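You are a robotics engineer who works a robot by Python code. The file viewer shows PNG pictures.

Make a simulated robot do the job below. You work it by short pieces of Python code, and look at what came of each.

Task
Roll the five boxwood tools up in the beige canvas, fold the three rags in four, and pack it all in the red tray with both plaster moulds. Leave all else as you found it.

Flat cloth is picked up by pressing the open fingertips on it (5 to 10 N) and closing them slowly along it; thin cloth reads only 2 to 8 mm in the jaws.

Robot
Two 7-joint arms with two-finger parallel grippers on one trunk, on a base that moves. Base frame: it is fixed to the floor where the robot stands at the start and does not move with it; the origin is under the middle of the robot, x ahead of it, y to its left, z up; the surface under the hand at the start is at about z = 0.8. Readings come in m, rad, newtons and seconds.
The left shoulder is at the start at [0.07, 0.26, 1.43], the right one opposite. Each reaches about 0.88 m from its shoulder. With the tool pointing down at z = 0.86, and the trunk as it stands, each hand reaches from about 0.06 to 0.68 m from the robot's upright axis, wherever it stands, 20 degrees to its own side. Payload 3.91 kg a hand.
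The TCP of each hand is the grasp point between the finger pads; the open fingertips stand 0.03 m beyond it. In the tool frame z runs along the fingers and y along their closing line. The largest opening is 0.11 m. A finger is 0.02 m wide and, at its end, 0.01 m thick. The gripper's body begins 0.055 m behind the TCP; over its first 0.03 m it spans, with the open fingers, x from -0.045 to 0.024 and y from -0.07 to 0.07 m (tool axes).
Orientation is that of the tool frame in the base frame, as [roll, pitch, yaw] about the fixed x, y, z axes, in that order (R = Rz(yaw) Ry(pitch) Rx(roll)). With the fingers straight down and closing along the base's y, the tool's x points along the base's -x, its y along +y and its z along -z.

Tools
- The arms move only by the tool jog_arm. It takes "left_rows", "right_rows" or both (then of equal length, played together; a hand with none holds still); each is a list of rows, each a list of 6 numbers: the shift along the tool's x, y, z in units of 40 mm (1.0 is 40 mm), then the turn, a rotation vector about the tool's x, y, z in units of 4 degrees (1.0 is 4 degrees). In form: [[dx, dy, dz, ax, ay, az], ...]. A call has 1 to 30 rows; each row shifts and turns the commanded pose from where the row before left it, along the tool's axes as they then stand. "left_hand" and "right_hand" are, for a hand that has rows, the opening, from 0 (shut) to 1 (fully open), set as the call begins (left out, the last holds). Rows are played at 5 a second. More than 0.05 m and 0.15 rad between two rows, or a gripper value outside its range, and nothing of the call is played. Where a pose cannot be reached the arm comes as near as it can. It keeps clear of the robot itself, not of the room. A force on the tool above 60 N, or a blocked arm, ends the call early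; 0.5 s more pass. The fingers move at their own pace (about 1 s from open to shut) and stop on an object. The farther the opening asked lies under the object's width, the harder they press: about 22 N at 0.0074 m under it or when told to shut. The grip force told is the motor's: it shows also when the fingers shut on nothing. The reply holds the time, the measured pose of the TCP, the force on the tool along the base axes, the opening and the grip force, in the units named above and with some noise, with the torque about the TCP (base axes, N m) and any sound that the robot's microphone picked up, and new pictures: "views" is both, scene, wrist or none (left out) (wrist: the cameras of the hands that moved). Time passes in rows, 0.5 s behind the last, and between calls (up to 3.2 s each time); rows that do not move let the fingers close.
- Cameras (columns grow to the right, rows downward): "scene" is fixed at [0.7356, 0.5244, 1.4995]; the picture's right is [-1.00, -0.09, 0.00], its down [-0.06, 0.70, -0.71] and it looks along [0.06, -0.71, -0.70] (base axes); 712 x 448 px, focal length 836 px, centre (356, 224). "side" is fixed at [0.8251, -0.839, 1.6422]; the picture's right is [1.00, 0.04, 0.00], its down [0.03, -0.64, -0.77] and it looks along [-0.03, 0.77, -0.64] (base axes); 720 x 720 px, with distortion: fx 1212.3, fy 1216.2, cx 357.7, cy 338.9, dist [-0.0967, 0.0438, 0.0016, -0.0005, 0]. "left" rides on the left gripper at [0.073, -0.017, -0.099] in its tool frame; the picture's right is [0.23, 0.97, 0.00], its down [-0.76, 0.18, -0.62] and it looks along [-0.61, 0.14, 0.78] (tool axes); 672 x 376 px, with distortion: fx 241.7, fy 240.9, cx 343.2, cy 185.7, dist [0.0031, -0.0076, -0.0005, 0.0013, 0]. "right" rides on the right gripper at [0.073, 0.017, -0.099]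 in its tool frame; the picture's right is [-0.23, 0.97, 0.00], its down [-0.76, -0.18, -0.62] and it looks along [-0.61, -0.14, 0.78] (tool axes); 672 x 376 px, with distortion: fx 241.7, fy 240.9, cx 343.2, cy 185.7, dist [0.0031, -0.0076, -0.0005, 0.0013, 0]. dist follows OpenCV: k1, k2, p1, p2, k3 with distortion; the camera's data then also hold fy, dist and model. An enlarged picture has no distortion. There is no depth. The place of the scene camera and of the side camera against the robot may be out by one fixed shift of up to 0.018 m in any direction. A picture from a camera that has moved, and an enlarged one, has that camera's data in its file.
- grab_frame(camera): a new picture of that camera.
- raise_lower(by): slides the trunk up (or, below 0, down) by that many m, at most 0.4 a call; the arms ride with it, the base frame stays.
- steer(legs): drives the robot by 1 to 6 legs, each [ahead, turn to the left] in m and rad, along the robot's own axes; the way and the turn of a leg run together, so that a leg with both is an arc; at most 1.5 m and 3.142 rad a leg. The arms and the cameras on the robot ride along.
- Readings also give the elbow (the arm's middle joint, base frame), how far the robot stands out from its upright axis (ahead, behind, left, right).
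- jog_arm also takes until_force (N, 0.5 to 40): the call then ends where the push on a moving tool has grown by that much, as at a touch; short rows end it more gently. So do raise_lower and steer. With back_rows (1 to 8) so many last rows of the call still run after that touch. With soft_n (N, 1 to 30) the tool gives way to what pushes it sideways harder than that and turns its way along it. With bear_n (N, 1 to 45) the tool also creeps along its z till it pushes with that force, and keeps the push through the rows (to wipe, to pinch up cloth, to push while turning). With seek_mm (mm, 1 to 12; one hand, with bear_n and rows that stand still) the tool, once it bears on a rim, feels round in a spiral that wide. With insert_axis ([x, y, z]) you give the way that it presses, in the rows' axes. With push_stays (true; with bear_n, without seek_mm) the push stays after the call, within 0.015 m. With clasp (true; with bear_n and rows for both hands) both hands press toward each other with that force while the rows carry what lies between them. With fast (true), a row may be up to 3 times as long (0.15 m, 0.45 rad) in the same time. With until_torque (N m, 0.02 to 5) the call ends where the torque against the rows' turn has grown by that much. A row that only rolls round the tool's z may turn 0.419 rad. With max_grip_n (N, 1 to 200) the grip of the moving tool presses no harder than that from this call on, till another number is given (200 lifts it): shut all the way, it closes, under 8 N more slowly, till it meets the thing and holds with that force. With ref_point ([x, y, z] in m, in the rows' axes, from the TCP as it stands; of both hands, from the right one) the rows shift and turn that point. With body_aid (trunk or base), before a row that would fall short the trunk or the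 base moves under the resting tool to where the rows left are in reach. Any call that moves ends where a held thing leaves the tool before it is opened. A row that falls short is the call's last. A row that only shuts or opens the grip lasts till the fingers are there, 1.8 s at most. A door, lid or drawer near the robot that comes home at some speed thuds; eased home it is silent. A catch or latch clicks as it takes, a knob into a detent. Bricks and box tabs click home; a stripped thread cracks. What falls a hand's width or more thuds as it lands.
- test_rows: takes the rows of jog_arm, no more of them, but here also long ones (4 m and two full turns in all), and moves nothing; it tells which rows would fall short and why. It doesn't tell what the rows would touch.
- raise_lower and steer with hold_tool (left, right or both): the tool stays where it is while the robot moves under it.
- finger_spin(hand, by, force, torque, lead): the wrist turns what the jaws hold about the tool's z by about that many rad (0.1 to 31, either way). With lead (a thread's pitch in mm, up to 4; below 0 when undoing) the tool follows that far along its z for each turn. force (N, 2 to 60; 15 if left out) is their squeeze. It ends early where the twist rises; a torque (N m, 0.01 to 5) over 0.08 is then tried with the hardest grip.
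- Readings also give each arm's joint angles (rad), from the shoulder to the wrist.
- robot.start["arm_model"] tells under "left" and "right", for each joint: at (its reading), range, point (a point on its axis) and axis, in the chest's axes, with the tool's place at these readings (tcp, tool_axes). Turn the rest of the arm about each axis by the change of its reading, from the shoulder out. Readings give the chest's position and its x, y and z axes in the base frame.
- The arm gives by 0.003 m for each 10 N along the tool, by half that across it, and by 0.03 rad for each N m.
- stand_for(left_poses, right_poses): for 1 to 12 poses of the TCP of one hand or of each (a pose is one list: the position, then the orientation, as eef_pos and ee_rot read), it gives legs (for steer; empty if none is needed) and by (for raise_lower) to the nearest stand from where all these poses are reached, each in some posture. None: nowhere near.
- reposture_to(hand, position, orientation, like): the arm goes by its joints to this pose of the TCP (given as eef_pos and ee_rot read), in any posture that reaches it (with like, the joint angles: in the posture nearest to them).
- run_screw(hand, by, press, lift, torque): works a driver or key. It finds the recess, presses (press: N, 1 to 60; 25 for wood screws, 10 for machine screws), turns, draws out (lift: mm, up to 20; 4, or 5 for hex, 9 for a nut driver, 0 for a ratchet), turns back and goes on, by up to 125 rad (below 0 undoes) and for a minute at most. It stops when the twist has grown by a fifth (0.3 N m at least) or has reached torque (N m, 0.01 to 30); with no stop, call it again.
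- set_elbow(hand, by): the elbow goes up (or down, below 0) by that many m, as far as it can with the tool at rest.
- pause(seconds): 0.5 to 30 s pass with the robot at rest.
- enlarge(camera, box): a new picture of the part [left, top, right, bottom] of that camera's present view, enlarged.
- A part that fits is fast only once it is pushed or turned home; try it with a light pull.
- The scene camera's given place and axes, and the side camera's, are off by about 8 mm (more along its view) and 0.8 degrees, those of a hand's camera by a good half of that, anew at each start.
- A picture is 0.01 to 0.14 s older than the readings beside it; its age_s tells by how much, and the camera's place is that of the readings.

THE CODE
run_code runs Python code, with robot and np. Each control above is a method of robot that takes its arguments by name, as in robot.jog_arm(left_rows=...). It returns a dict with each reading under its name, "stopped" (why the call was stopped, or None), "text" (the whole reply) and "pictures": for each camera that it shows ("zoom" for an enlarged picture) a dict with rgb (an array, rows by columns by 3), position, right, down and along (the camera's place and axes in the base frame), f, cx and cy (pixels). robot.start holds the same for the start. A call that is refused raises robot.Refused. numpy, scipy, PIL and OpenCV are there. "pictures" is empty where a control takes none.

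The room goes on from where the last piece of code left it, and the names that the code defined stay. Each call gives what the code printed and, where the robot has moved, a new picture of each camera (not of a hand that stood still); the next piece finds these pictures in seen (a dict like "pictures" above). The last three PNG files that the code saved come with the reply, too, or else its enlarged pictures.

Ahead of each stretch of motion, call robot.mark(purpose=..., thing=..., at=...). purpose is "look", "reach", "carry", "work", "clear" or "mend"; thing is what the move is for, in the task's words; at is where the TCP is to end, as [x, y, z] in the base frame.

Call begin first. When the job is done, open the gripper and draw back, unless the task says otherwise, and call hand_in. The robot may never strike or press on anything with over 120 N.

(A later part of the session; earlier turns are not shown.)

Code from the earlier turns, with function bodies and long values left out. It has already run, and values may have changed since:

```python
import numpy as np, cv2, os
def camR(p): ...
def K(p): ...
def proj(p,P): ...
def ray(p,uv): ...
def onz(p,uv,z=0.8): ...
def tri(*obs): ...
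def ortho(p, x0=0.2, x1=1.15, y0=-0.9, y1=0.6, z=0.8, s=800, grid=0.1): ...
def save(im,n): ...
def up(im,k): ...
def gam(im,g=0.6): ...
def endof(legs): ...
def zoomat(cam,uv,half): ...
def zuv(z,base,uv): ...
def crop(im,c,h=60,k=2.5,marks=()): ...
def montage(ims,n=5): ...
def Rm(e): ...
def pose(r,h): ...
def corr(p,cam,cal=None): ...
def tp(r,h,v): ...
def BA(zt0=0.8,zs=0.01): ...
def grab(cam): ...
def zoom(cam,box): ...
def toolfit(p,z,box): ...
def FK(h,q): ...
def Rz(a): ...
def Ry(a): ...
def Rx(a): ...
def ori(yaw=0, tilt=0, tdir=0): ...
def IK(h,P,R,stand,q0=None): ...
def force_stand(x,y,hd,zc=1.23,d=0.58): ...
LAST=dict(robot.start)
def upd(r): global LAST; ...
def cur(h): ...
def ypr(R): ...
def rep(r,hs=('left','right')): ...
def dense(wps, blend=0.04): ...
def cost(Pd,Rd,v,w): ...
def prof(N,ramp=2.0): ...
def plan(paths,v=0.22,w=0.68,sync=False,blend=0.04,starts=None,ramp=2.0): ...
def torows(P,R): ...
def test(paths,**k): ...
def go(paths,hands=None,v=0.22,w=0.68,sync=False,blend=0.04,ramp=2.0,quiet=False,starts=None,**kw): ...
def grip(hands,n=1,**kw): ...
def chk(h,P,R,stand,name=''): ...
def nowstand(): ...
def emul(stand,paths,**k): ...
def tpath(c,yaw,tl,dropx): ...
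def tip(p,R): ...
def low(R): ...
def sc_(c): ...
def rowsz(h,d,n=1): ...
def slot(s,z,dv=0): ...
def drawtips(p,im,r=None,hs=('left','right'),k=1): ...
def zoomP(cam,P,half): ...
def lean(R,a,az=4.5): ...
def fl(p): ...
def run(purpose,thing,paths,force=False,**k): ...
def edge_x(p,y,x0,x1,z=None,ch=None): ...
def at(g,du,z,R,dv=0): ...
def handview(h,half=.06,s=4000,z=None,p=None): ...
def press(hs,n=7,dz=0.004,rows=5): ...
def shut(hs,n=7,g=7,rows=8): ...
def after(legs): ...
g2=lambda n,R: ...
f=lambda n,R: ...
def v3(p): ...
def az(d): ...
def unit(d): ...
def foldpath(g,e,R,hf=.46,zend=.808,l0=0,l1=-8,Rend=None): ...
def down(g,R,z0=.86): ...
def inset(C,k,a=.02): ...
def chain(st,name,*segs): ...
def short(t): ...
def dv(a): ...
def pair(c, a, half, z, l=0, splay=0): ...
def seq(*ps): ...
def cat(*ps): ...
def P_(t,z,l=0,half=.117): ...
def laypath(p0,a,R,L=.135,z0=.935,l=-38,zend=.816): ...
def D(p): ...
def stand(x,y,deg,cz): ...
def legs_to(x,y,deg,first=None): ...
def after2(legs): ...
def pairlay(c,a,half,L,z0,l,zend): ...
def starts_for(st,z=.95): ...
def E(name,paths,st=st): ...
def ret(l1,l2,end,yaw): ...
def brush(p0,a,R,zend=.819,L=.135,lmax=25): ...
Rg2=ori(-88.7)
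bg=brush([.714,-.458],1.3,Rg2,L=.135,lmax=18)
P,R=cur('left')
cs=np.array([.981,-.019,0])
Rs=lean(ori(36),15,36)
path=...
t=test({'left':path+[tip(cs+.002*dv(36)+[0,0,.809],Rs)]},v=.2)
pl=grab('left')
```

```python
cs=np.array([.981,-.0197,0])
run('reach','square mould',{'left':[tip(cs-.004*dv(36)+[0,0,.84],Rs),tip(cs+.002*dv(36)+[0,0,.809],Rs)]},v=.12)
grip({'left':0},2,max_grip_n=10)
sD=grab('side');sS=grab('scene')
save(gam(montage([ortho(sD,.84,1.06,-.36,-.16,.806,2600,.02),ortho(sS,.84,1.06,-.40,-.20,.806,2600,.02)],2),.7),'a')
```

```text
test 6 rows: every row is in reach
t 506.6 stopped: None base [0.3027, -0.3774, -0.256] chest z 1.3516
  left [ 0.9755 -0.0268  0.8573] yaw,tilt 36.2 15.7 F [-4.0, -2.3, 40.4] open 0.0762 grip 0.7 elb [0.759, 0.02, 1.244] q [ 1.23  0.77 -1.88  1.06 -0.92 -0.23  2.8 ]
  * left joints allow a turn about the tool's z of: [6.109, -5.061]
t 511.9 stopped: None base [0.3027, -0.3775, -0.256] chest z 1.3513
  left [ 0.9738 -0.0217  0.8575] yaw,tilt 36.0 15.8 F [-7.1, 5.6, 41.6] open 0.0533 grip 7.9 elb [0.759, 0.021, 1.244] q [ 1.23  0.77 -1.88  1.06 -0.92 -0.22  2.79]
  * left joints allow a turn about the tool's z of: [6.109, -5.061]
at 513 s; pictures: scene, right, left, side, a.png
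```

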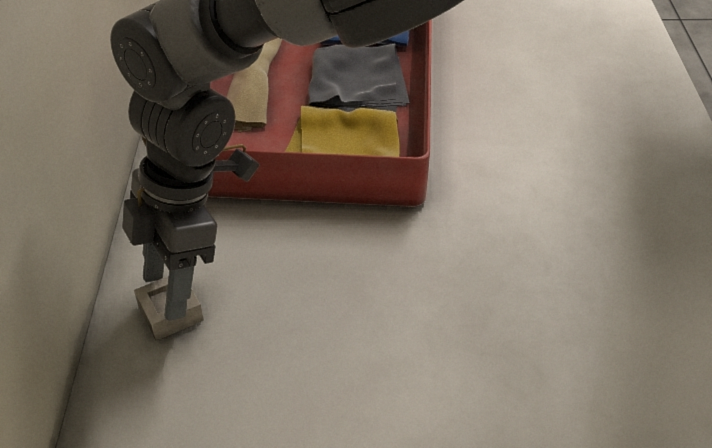

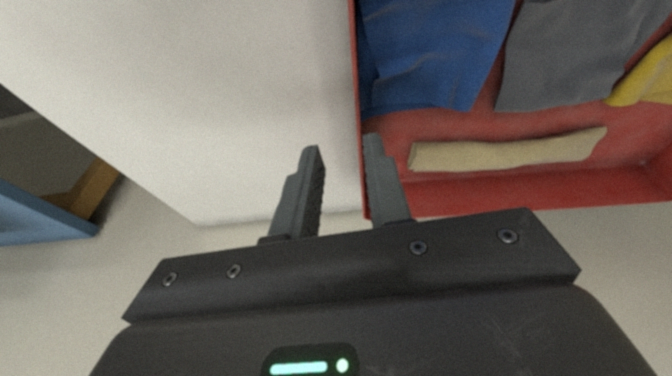

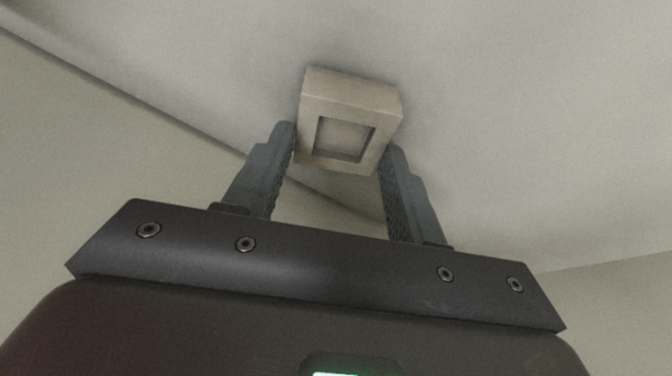

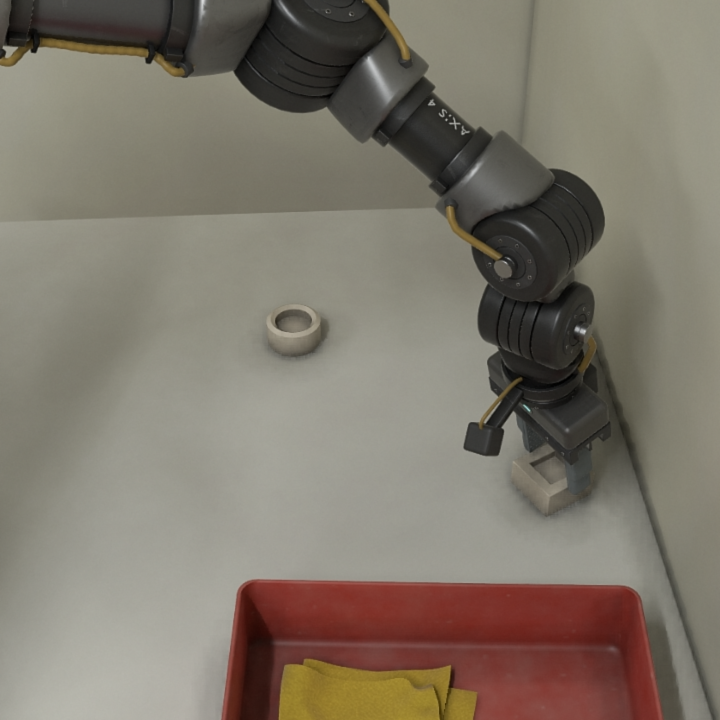

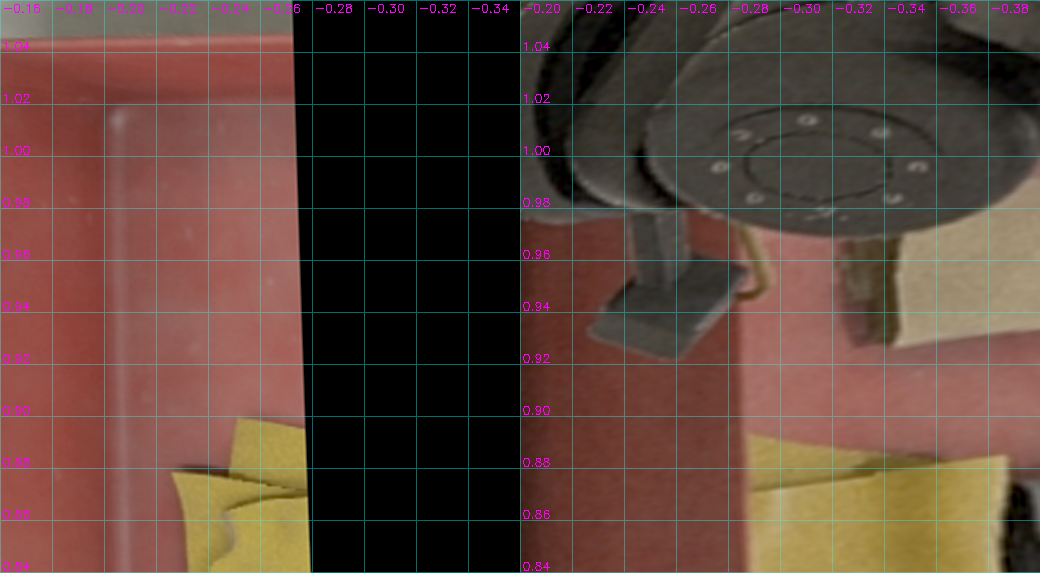

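```python
P,R=cur('left')
robot.mark(purpose='mend',thing='square mould',at=fl(P+[0,0,.02]))
r=upd(robot.jog_arm(left_rows=[[0,0,-.35,0,0,0],[0,0,-.3,0,0,0],[0,0,-.2,0,0,0]],left_hand=.085/.11));rep(r,['left']);print(r['text'][-400:])
save(gam(handview('left',.08,4000,z=.8265),.7),'a')
save(gam(zoom('side',[490,410,620,540])['rgb'],.7),'b');save(gam(zoom('scene',[110,255,240,345])['rgb'],.7),'c')
```

```text
t 515.3 stopped: None base [0.3027, -0.3774, -0.256] chest z 1.3511
  left [ 0.9695 -0.0286  0.8711] yaw,tilt 36.0 15.2 F [-0.2, 0.1, -0.4] open 0.0851 grip 0.1 elb [0.75, 0.044, 1.256] q [ 1.24  0.84 -1.84  1.21 -0.93 -0.28  2.83]
  * left joints allow a turn about the tool's z of: [6.109, -0.349]
61, -1.97, 1.778, -1.042, -0.3, 2.445]
right_elbow: [0.603, -0.875, 1.341]
left joints allow a turn about the tool's z of: [6.109, -0.349]
trunk travel left (down, up): [-0.862, 0.078]
robot x, y, heading: [0.3027, -0.3774, -0.256]
stands out: [0.61, 0.28, 0.6, 0.48]
chest position: [0.3006, -0.3772, 1.3511]
chest axes: [[0.9662, -0.2577, -0.0008], [0.2577, 0.9662, -0.0003], [0.0008, 0.0001, 1.0]]
at 515 s; pictures: scene, right, left, side, a.png, b.png, c.png
```

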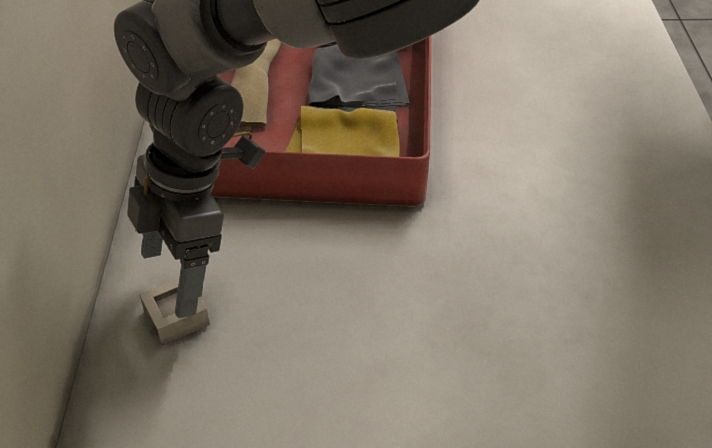

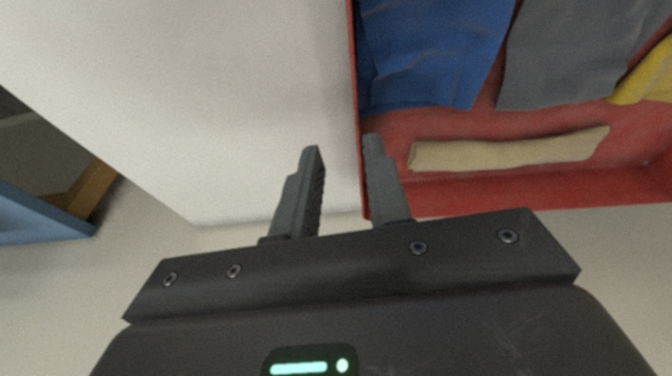

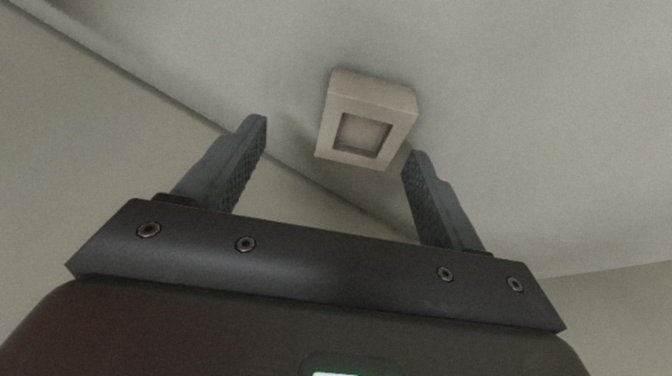

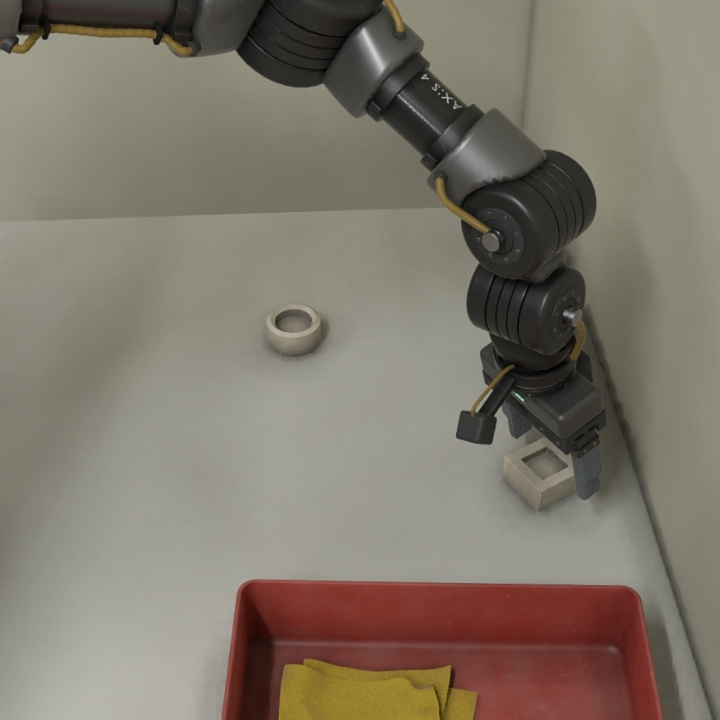

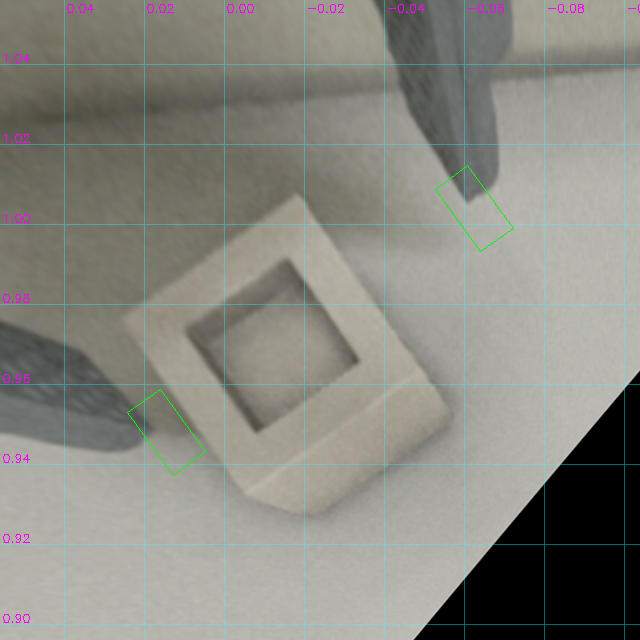

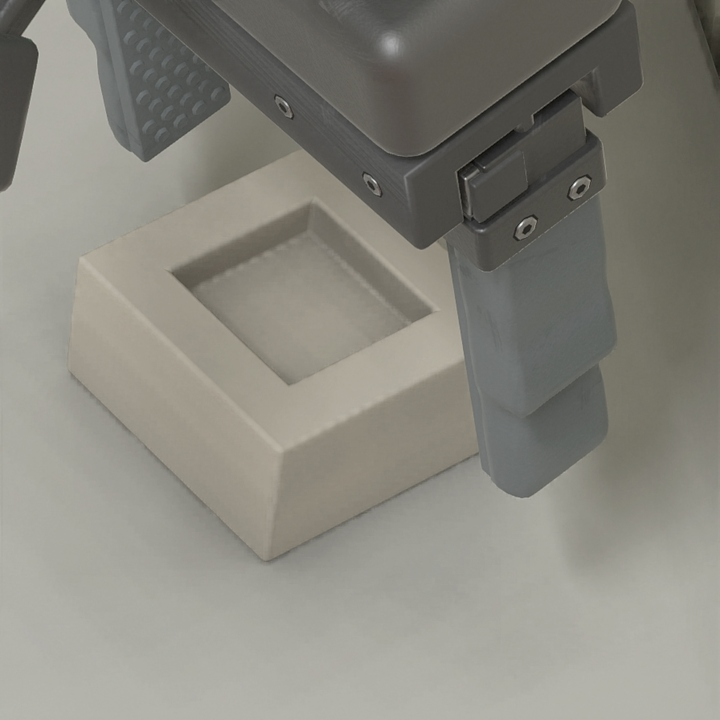

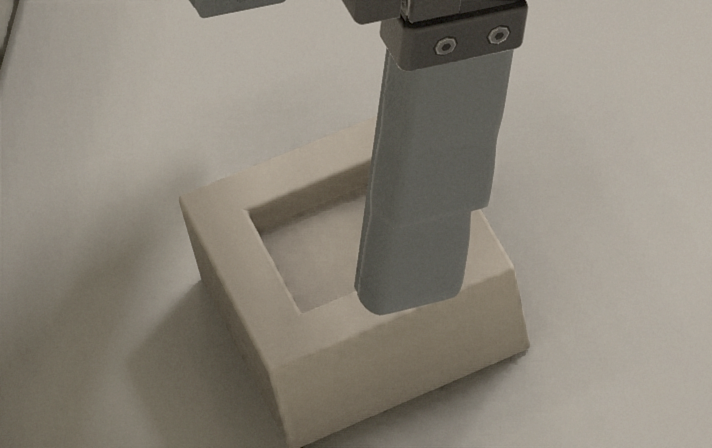

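```python
cs=np.array([.970,-.0115,0])
run('mend','square mould',{'left':[tip(cs-.004*dv(36)+[0,0,.84],Rs)]},hands={'left':.095},v=.06)
r=run('reach','square mould',{'left':[tip(cs+.002*dv(36)+[0,0,.809],Rs)]},v=.06,until_force=5)
save(gam(handview('left',.08,4000,z=.8265),.7),'a')
```

```text
test 3 rows: every row is in reach
t 516.2 stopped: None base [0.3027, -0.3775, -0.256] chest z 1.3512
  left [ 0.9607 -0.0185  0.8692] yaw,tilt 35.9 14.8 F [0.0, -0.2, -0.2] open 0.0951 grip 0.0 elb [0.744, 0.053, 1.256] q [ 1.24  0.87 -1.84  1.23 -0.92 -0.28  2.82]
  * left joints allow a turn about the tool's z of: [6.109, -0.349]
test 5 rows: every row is in reach
t 518.0 stopped: None base [0.3027, -0.3775, -0.256] chest z 1.3512
  left [ 0.9655 -0.015   0.8374] yaw,tilt 36.0 14.7 F [0.0, -0.1, -0.2] open 0.0951 grip 0.0 elb [0.746, 0.038, 1.234] q [ 1.17  0.82 -1.84  1.1  -0.86 -0.24  2.77]
  * left joints allow a turn about the tool's z of: [6.109, -5.236]
at 518 s; pictures: scene, left, side, a.png
```

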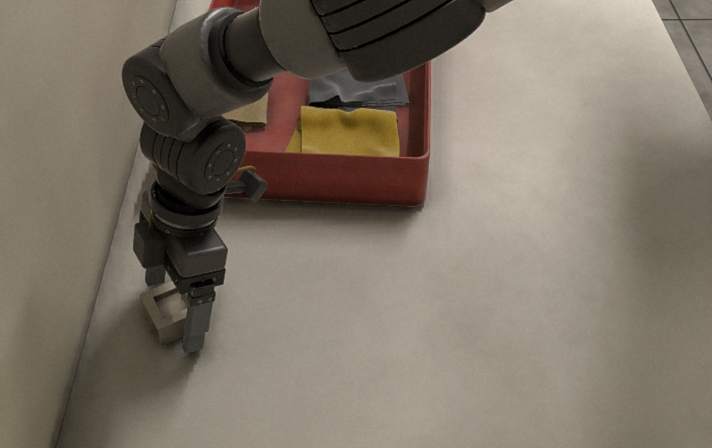

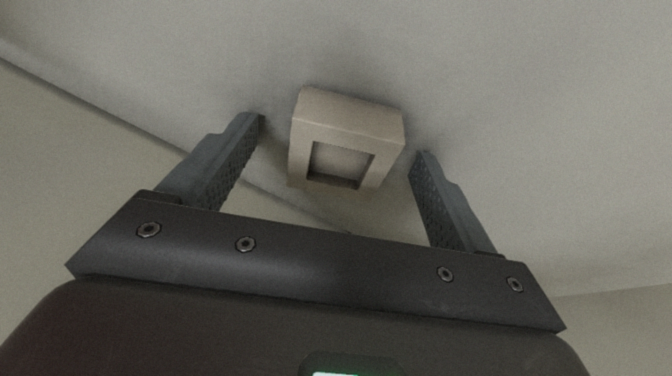

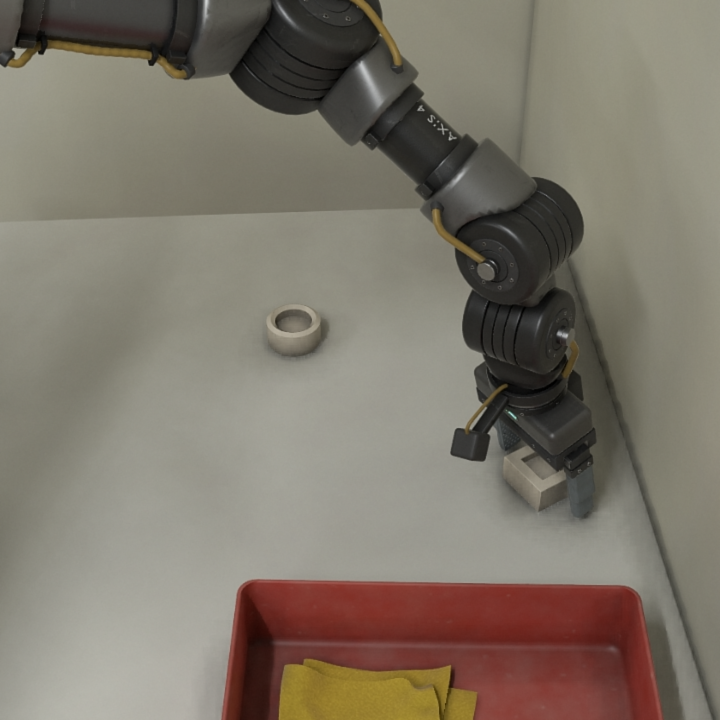

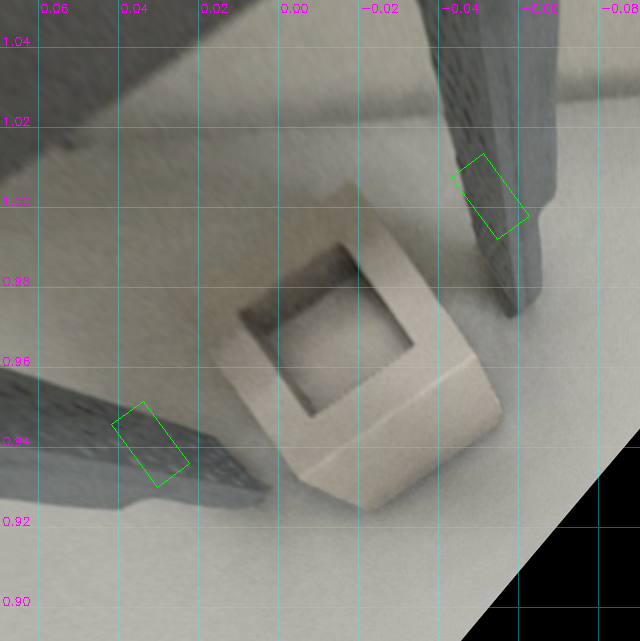

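```python
grip({'left':0},2,max_grip_n=12)
assert .045<LAST['left_opening']<.065
Rs2=lean(ori(1.3),15,1.3);ds=np.array([.986,-.264,0])
path=[tip(cs+[0,0,.86],Rs),tip(cs+[-.005,-.02,.915],lean(ori(30),15,30)),tip([.975,-.19,.92],lean(ori(8),15,8)),tip(ds+[-.006,0,.912],Rs2)]
t=test({'left':path+[tip(ds+[0,0,.812],Rs2)]});assert 'every' in t
run('carry','square mould',{'left':path},v=.16)
pl=grab('left');save(gam(zoom('side',[450,540,680,720])['rgb'],.7),'b')
```

```text
t 520.5 stopped: None base [0.3027, -0.3775, -0.256] chest z 1.3512
  left [ 0.9654 -0.0148  0.837 ] yaw,tilt 36.1 15.2 F [-0.2, 0.0, 0.0] open 0.0548 grip 11.2 elb [0.746, 0.038, 1.234] q [ 1.17  0.82 -1.84  1.11 -0.85 -0.26  2.77]
  * left joints allow a turn about the tool's z of: [6.109, -5.236]
test 12 rows: every row is in reach
test 13 rows: every row is in reach
t 523.5 stopped: None base [0.3027, -0.3775, -0.256] chest z 1.3519
  left [ 0.9715 -0.2643  0.9417] yaw,tilt 1.2 15.2 F [0.2, 0.1, -1.1] open 0.0548 grip 11.2 elb [0.801, -0.072, 1.285] q [ 1.4   0.52 -1.82  1.36 -1.09 -0.32  2.66]
  * left joints allow a turn about the tool's z of: [5.934, -0.524]
at 524 s; pictures: scene, left, side, b.png
```

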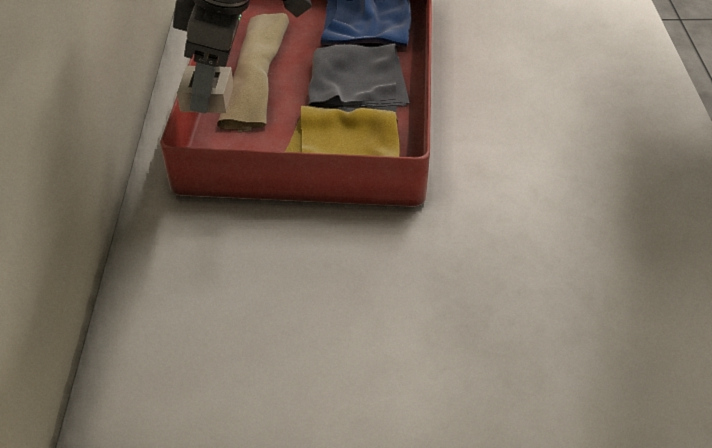

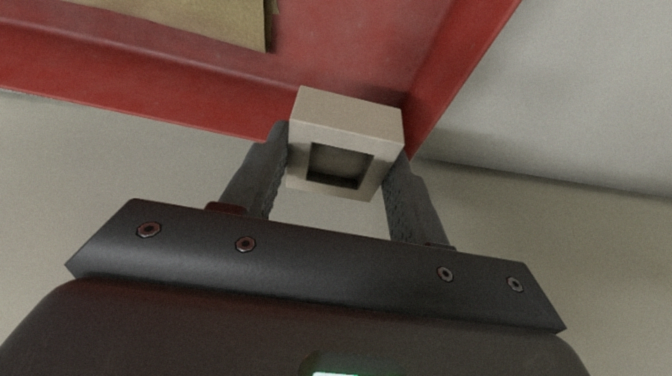

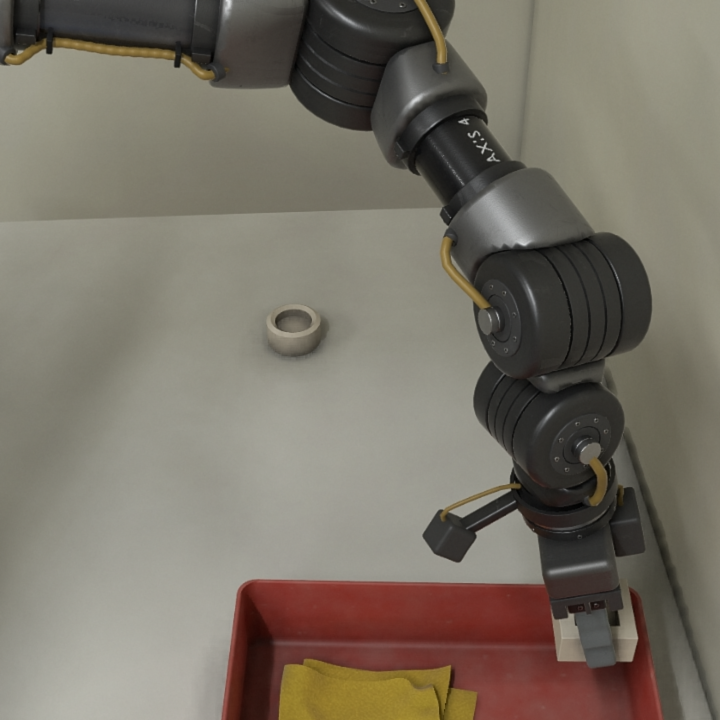

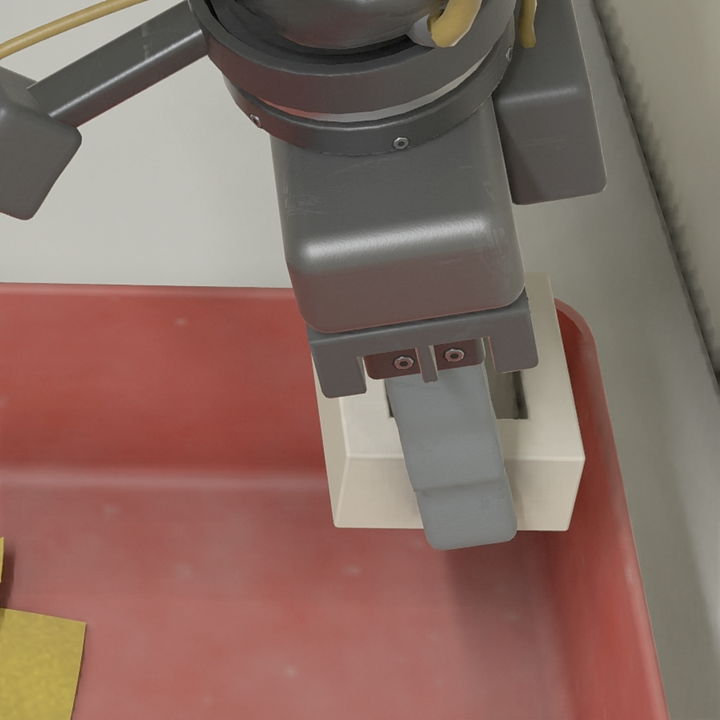

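```python
ds=np.array([.986,-.270,0])
run('carry','square mould',{'left':[tip(ds+[-.006,0,.895],Rs2),tip(ds+[-.003,0,.835],Rs2)]},v=.07)
r=run('carry','square mould',{'left':[tip(ds+[0,0,.82],Rs2),tip(ds+[0,0,.8115],Rs2)]},v=.03,until_force=2)
save(gam(zoom('scene',[150,40,310,170])['rgb'],.6),'b')
```

```text
test 8 rows: every row is in reach
t 525.4 stopped: None base [0.3027, -0.3775, -0.256] chest z 1.3518
  left [ 0.9757 -0.27    0.8639] yaw,tilt 1.3 14.7 F [-0.2, -0.2, -1.1] open 0.0548 grip 11.4 elb [0.794, -0.101, 1.237] q [ 1.27  0.44 -1.86  1.13 -0.93 -0.29  2.55]
  * left joints allow a turn about the tool's z of: [5.934, -4.014]
test 6 rows: every row is in reach
t 527.5 stopped: stopped in row 6 (left hand): the force on the tool changed by as much as was asked; the commanded pose now lies on the row's line, as far along as the tool got base [0.3027, -0.3775, -0.256] chest z 1.3517
  left [ 0.9777 -0.2701  0.841 ] yaw,tilt 1.3 15.1 F [0.0, 0.1, -1.0] open 0.0548 grip 11.0 elb [0.789, -0.11, 1.221] q [ 1.22  0.41 -1.87  1.06 -0.88 -0.29  2.5 ]
  * left joints allow a turn about the tool's z of: [5.934, -4.014] | stopped in row 6 (left hand): the force on the tool changed by as much as was asked; the commanded pose now lies on the row's line, as far along as the tool got
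at 527 s; pictures: scene, left, side, b.png
```

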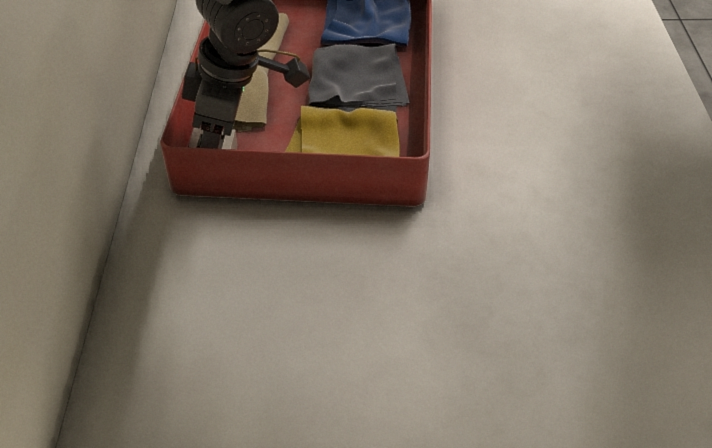

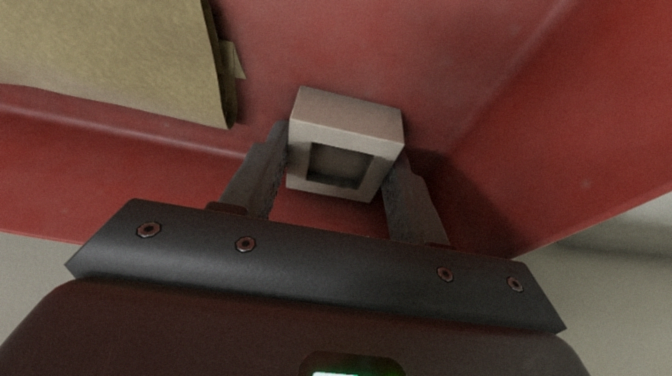

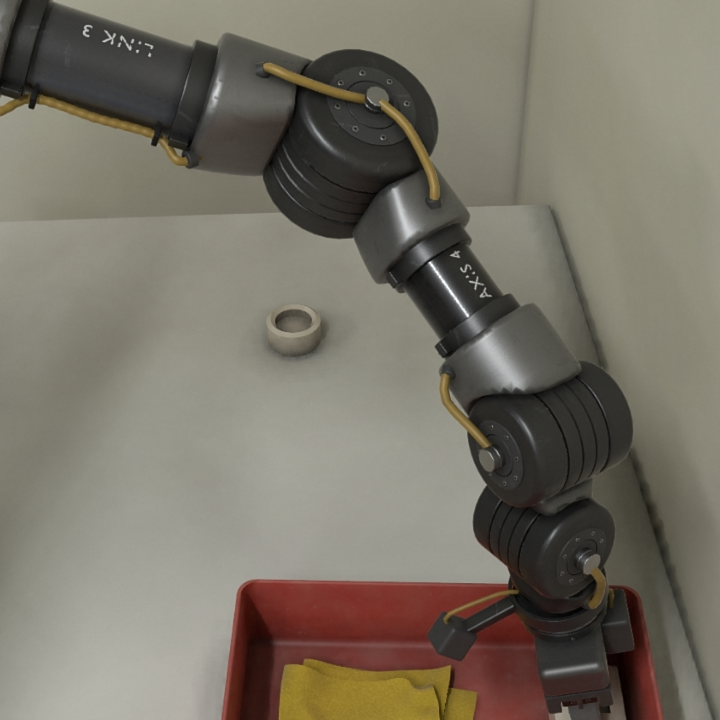

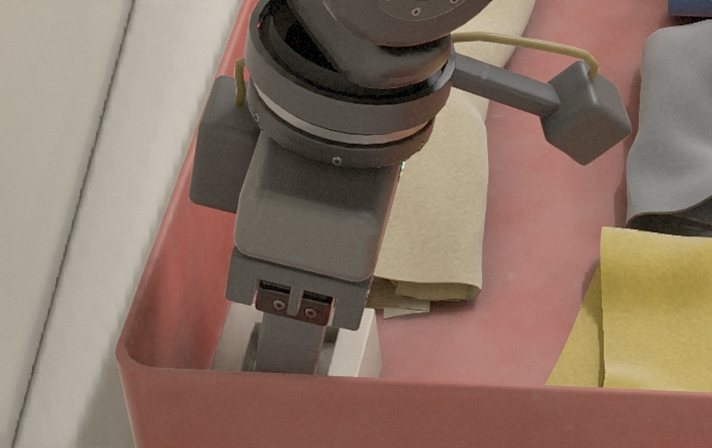

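```python
robot.mark(purpose='clear',thing='square mould',at=fl(tip(ds+[-.02,0,.9],Rs2)[0]))
grip({'left':.068},2)
run('clear','square mould',{'left':[tip(ds+[-.008,0,.845],Rs2),tip(ds+[-.022,0,.90],Rs2)]},v=.08)
co=np.array([.716,.19,0]);Ro=ori(15)
run('reach','round mould',{'left':[tip([.93,-.2,.94],lean(ori(3),12,3)),tip([.75,.13,.92],Ro),tip(co+[0,0,.865],Ro)]},hands={'left':.095},v=.22)
save(gam(handview('left',.08,4000,z=.829),.7),'a')
sD=grab('side');save(gam(ortho(sD,.84,1.06,-.30,-.16,.806,3500,.02),.7),'b')
save(gam(zoom('scene',[150,40,310,170])['rgb'],.6),'c')
```

```text
t 528.2 stopped: None base [0.3027, -0.3775, -0.256] chest z 1.3518
  left [ 0.978  -0.2702  0.8407] yaw,tilt 1.3 15.1 F [-0.2, -0.2, -0.1] open 0.0677 grip 0.1 elb [0.789, -0.111, 1.221] q [ 1.22  0.41 -1.87  1.06 -0.88 -0.29  2.5 ]
  * left joints allow a turn about the tool's z of: [5.934, -4.014]
test 8 rows: every row is in reach
t 530.2 stopped: None base [0.3027, -0.3775, -0.256] chest z 1.352
  left [ 0.9563 -0.2703  0.9297] yaw,tilt 1.2 15.1 F [-0.1, -0.2, -0.2] open 0.0677 grip 0.0 elb [0.799, -0.072, 1.275] q [ 1.36  0.52 -1.8   1.39 -1.1  -0.36  2.7 ]
  * left joints allow a turn about the tool's z of: [5.934, -0.349]
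test 15 rows: every row is in reach
t 533.6 stopped: None base [0.3027, -0.3775, -0.256] chest z 1.3522
  left [0.7147 0.1893 0.8949] yaw,tilt 14.9 0.0 F [0.0, -0.1, 0.0] open 0.0947 grip 0.1 elb [0.553, 0.216, 1.33] q [ 1.11  1.57 -1.91  1.62 -0.77 -0.04  2.13]
  * left joints allow a turn about the tool's z of: [5.061, -0.873]
at 534 s; pictures: scene, left, side, a.png, b.png, c.png
```

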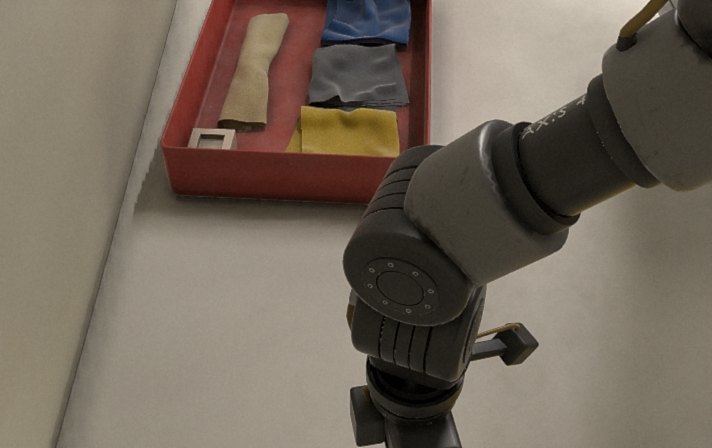

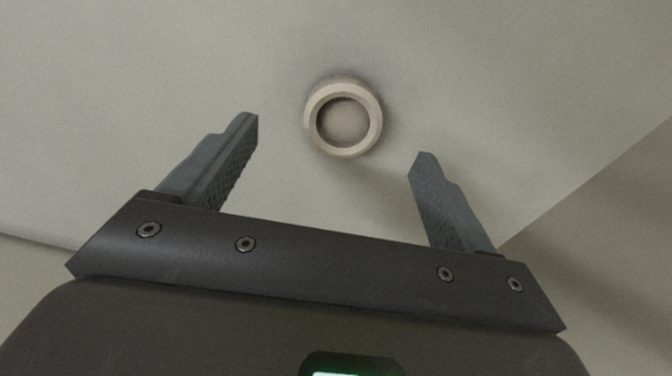

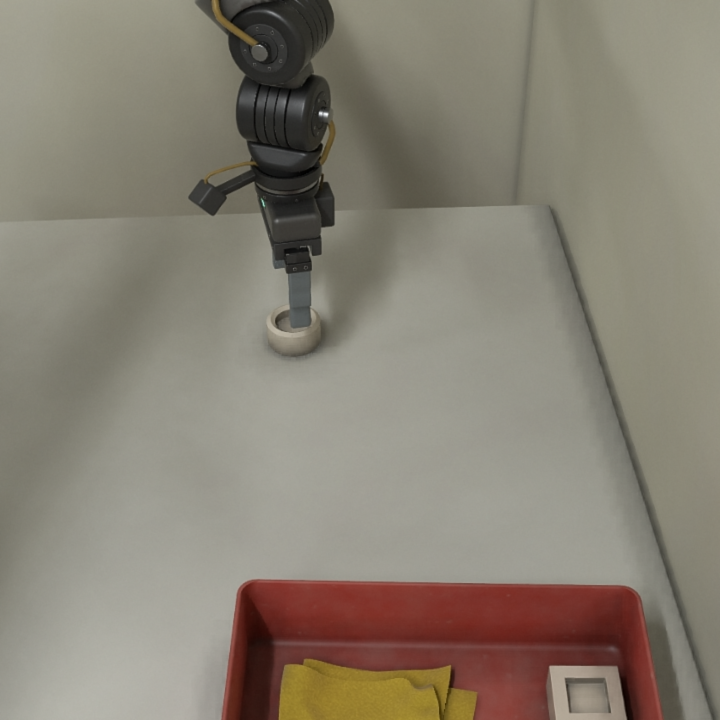

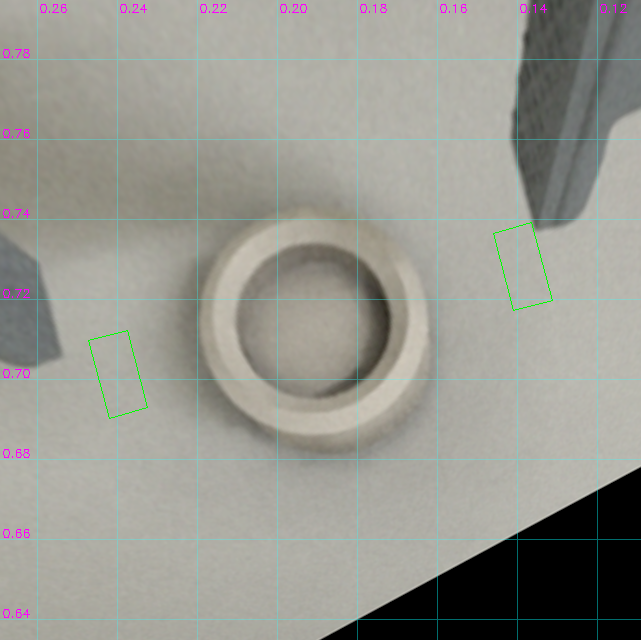

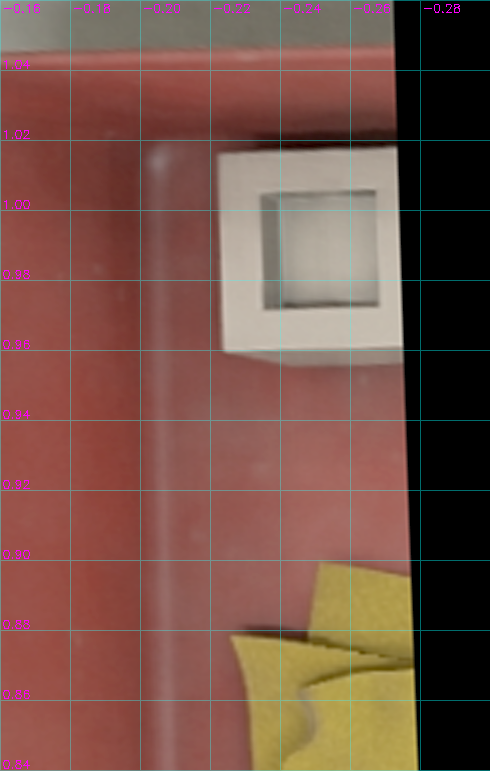

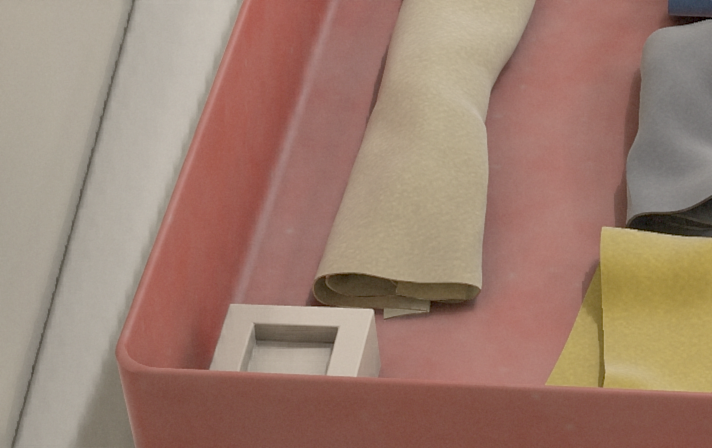

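```python
co=np.array([.7145,.1905,0])
run('reach','round mould',{'left':[tip(co+[0,0,.838],Ro)]},v=.08,quiet=True)
r=run('reach','round mould',{'left':[tip(co+[0,0,.809],Ro)]},v=.06,until_force=5)
assert not r['stopped'] and abs(LAST['left_wrist_force'][2])<2
grip({'left':0},2,max_grip_n=12)
assert .048<LAST['left_opening']<.066
Ro2=ori(1.3);do=np.array([.921,-.272,0])
path=[tip(co+[0,0,.86],Ro),tip([.74,.13,.925],ori(13)),tip([.90,-.20,.925],ori(3)),tip(do+[-.004,0,.915],Ro2)]
t=test({'left':path+[tip(do+[0,0,.812],Ro2)]});assert 'every' in t
run('carry','round mould',{'left':path},v=.18)
```

```text
test 4 rows: every row is in reach
test 5 rows: every row is in reach
t 536.7 stopped: None base [0.3027, -0.3775, -0.256] chest z 1.3517
  left [0.7151 0.1905 0.8391] yaw,tilt 15.0 0.0 F [0.1, 0.2, -0.2] open 0.0947 grip 0.1 elb [0.587, 0.2, 1.303] q [ 1.08  1.44 -2.09  1.49 -0.56  0.    2.16]
  * left joints allow a turn about the tool's z of: [5.236, -0.873]
t 539.0 stopped: None base [0.3027, -0.3775, -0.256] chest z 1.3517
  left [0.7153 0.1909 0.8395] yaw,tilt 15.2 0.1 F [-0.2, 0.0, -0.1] open 0.057 grip 10.8 elb [0.587, 0.2, 1.303] q [ 1.08  1.44 -2.08  1.49 -0.57  0.01  2.17]
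  * left joints allow a turn about the tool's z of: [5.236, -0.873]
test 17 rows: every row is in reach
test 18 rows: every row is in reach
t 543.1 stopped: None base [0.3027, -0.3775, -0.256] chest z 1.3521
  left [ 0.9168 -0.2721  0.9453] yaw,tilt 1.3 0.3 F [0.2, 0.1, -0.6] open 0.057 grip 10.7 elb [0.803, -0.081, 1.286] q [ 1.4   0.5  -1.77  1.35 -1.25 -0.09  2.71]
  * left joints allow a turn about the tool's z of: [5.934, -0.349]
at 543 s; pictures: scene, left, side
```

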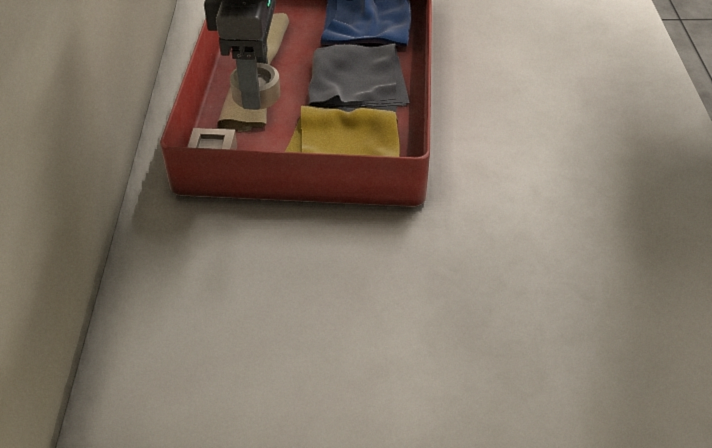

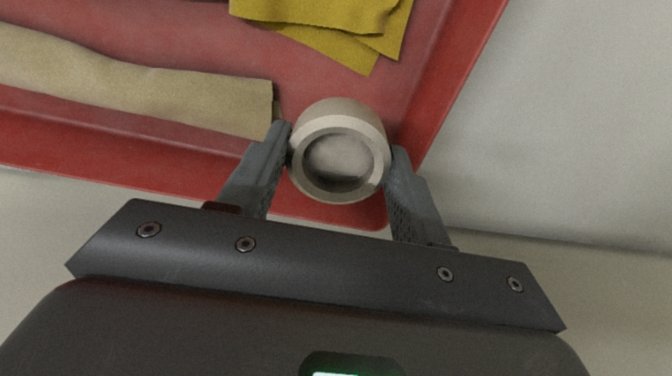

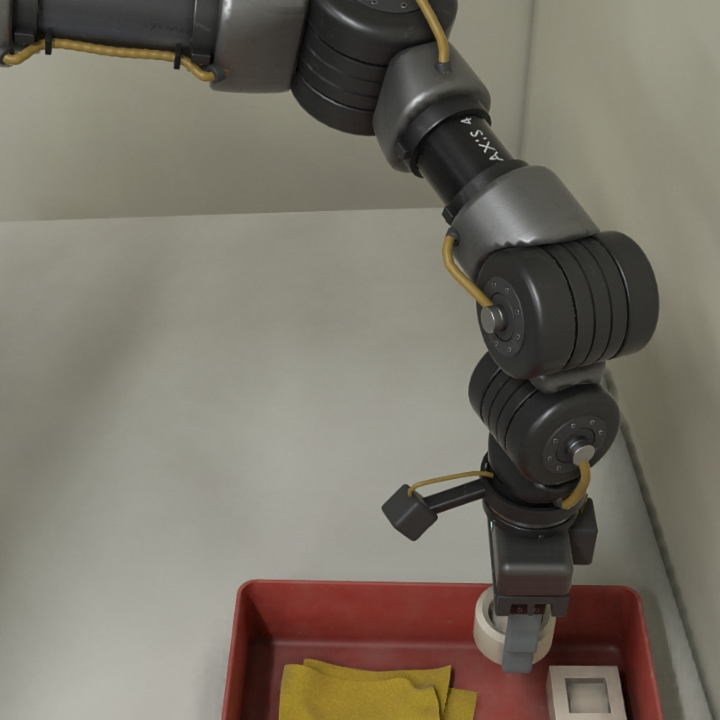

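```python
run('carry','round mould',{'left':[tip(do+[-.002,0,.848],Ro2)]},v=.07,quiet=True)
r=run('carry','round mould',{'left':[tip(do+[0,0,.83],Ro2),tip(do+[0,0,.8115],Ro2)]},v=.04,until_force=2)
save(gam(zoom('scene',[150,40,350,170])['rgb'],.6),'b')
```

```text
test 7 rows: every row is in reach
test 7 rows: every row is in reach
t 547.4 stopped: stopped in row 7 (left hand): the force on the tool changed by as much as was asked; the commanded pose now lies on the row's line, as far along as the tool got base [0.3027, -0.3775, -0.256] chest z 1.352
  left [ 0.921  -0.2722  0.8441] yaw,tilt 1.3 0.4 F [-0.3, 0.0, -0.7] open 0.057 grip 10.4 elb [0.791, -0.115, 1.226] q [ 1.24  0.4  -1.85  1.08 -1.07 -0.09  2.55]
  * left joints allow a turn about the tool's z of: [5.934, -0.698] | stopped in row 7 (left hand): the force on the tool changed by as much as was asked; the commanded pose now lies on the row's line, as far along as the tool got
at 547 s; pictures: scene, left, side, b.png
```

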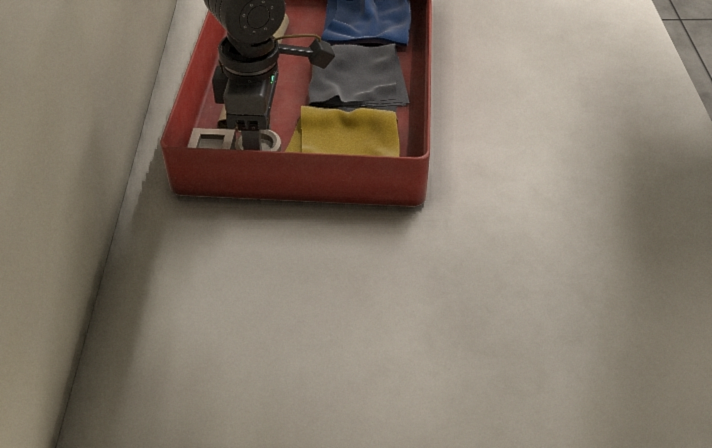

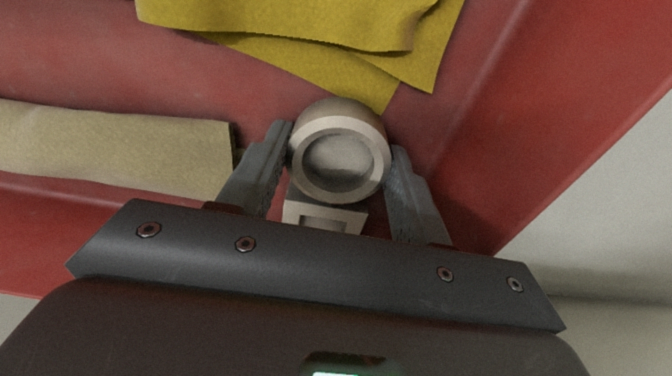

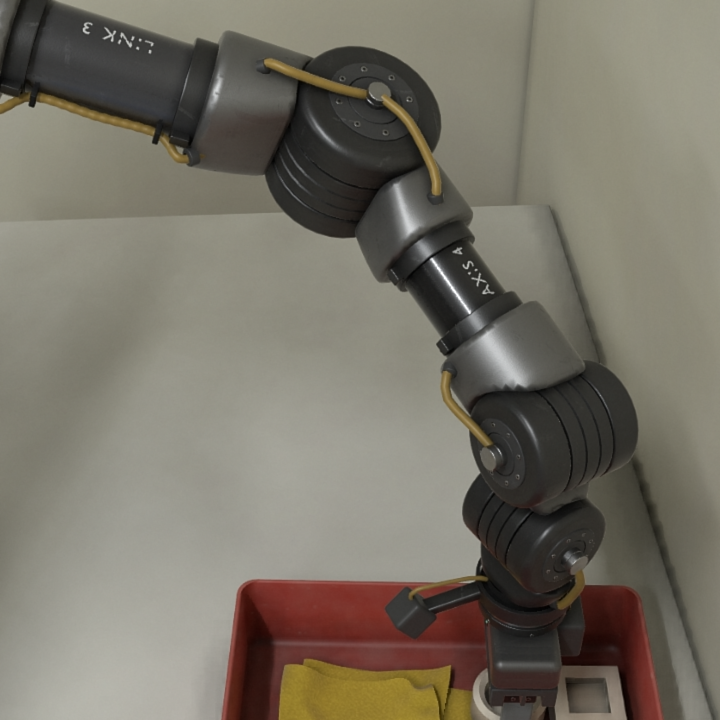

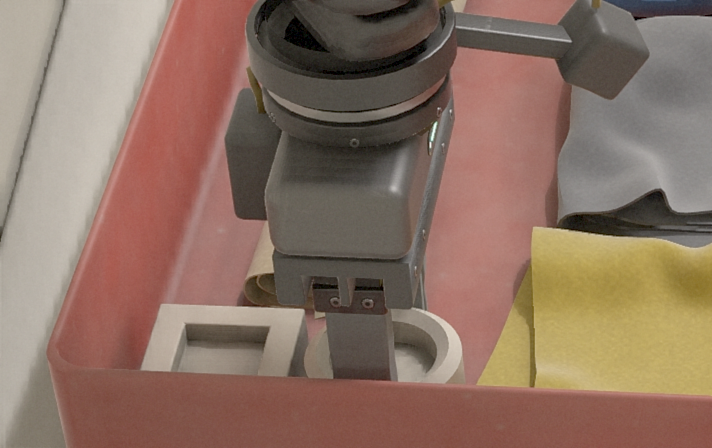

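```python
import inspect
print(cur('left'),cur('right'))
print({k:v for k,v in LAST.items() if k not in('pictures','text')} if isinstance(LAST,dict) else LAST)
```

```text
(array([ 0.921 , -0.2722,  0.8441]), array([[-0.9997323 , -0.02260854,  0.00491751],
       [-0.02259045,  0.99973794,  0.00370468],
       [-0.00499998,  0.0035926 , -0.99998105]])) (array([ 0.7826, -0.6899,  0.9889]), array([[-9.56812274e-01, -1.34755863e-01,  2.57587129e-01],
       [-1.39320307e-01,  9.90247224e-01,  5.36673558e-04],
       [-2.55147259e-01, -3.53736219e-02, -9.66254927e-01]]))
{'stopped': "stopped in row 7 (left hand): the force on the tool changed by as much as was asked; the commanded pose now lies on the row's line, as far along as the tool got", 'clock': 547.4, 'left_eef_pos': [0.921, -0.2722, 0.8441], 'left_ee_rot': [3.138, 0.005, -3.119], 'left_wrist_force': [-0.3, 0.0, -0.7], 'left_moment': [0.02, -0.03, 0.0], 'left_opening': 0.057, 'left_finger_force': 10.4, 'left_joint angles': [1.236, 0.401, -1.847, 1.077, -1.07, -0.093, 2.552], 'left_elbow': [0.791, -0.115, 1.226], 'right_eef_pos': [0.7826, -0.6899, 0.9889], 'right_ee_rot': [-3.105, 0.258, -2.997], 'right_wrist_force': [0.2, 0.2, -0.1], 'right_moment': [-0.04, 0.02, -0.01], 'right_opening': 0.0263, 'right_finger_force': 0.0, 'right_joint angles': [1.573, 0.459, -1.972, 1.775, -1.038, -0.302, 2.443], 'right_elbow': [0.604, -0.875, 1.34], "left joints allow a turn about the tool's z of": [5.934, -0.698], 'trunk travel left (down, up)': [-0.862, 0.078], 'robot x, y, heading': [0.3027, -0.3775, -0.256], 'stands out': [0.63, 0.28, 0.46, 0.48], 'chest position': [0.3001, -0.3772, 1.352], 'chest axes': [[0.9662, -0.2576, -0.0004], [0.2576, 0.9662, -0.0001], [0.0004, 0.0, 1.0]], 'stopped in row 7 (left hand)': "the force on the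 tool changed by as much as was asked; the commanded pose now lies on the row's line, as far along as the tool got"}
at 547 s; pictures: none, as the robot has not moved
```

```python
pl_=grab('left');ps_=grab('side');pc_=grab('scene')
save(pl_['rgb'],'a');save(ps_['rgb'],'b');save(pc_['rgb'],'c')
```

```text
at 547 s; pictures: a.png, b.png, c.png
```

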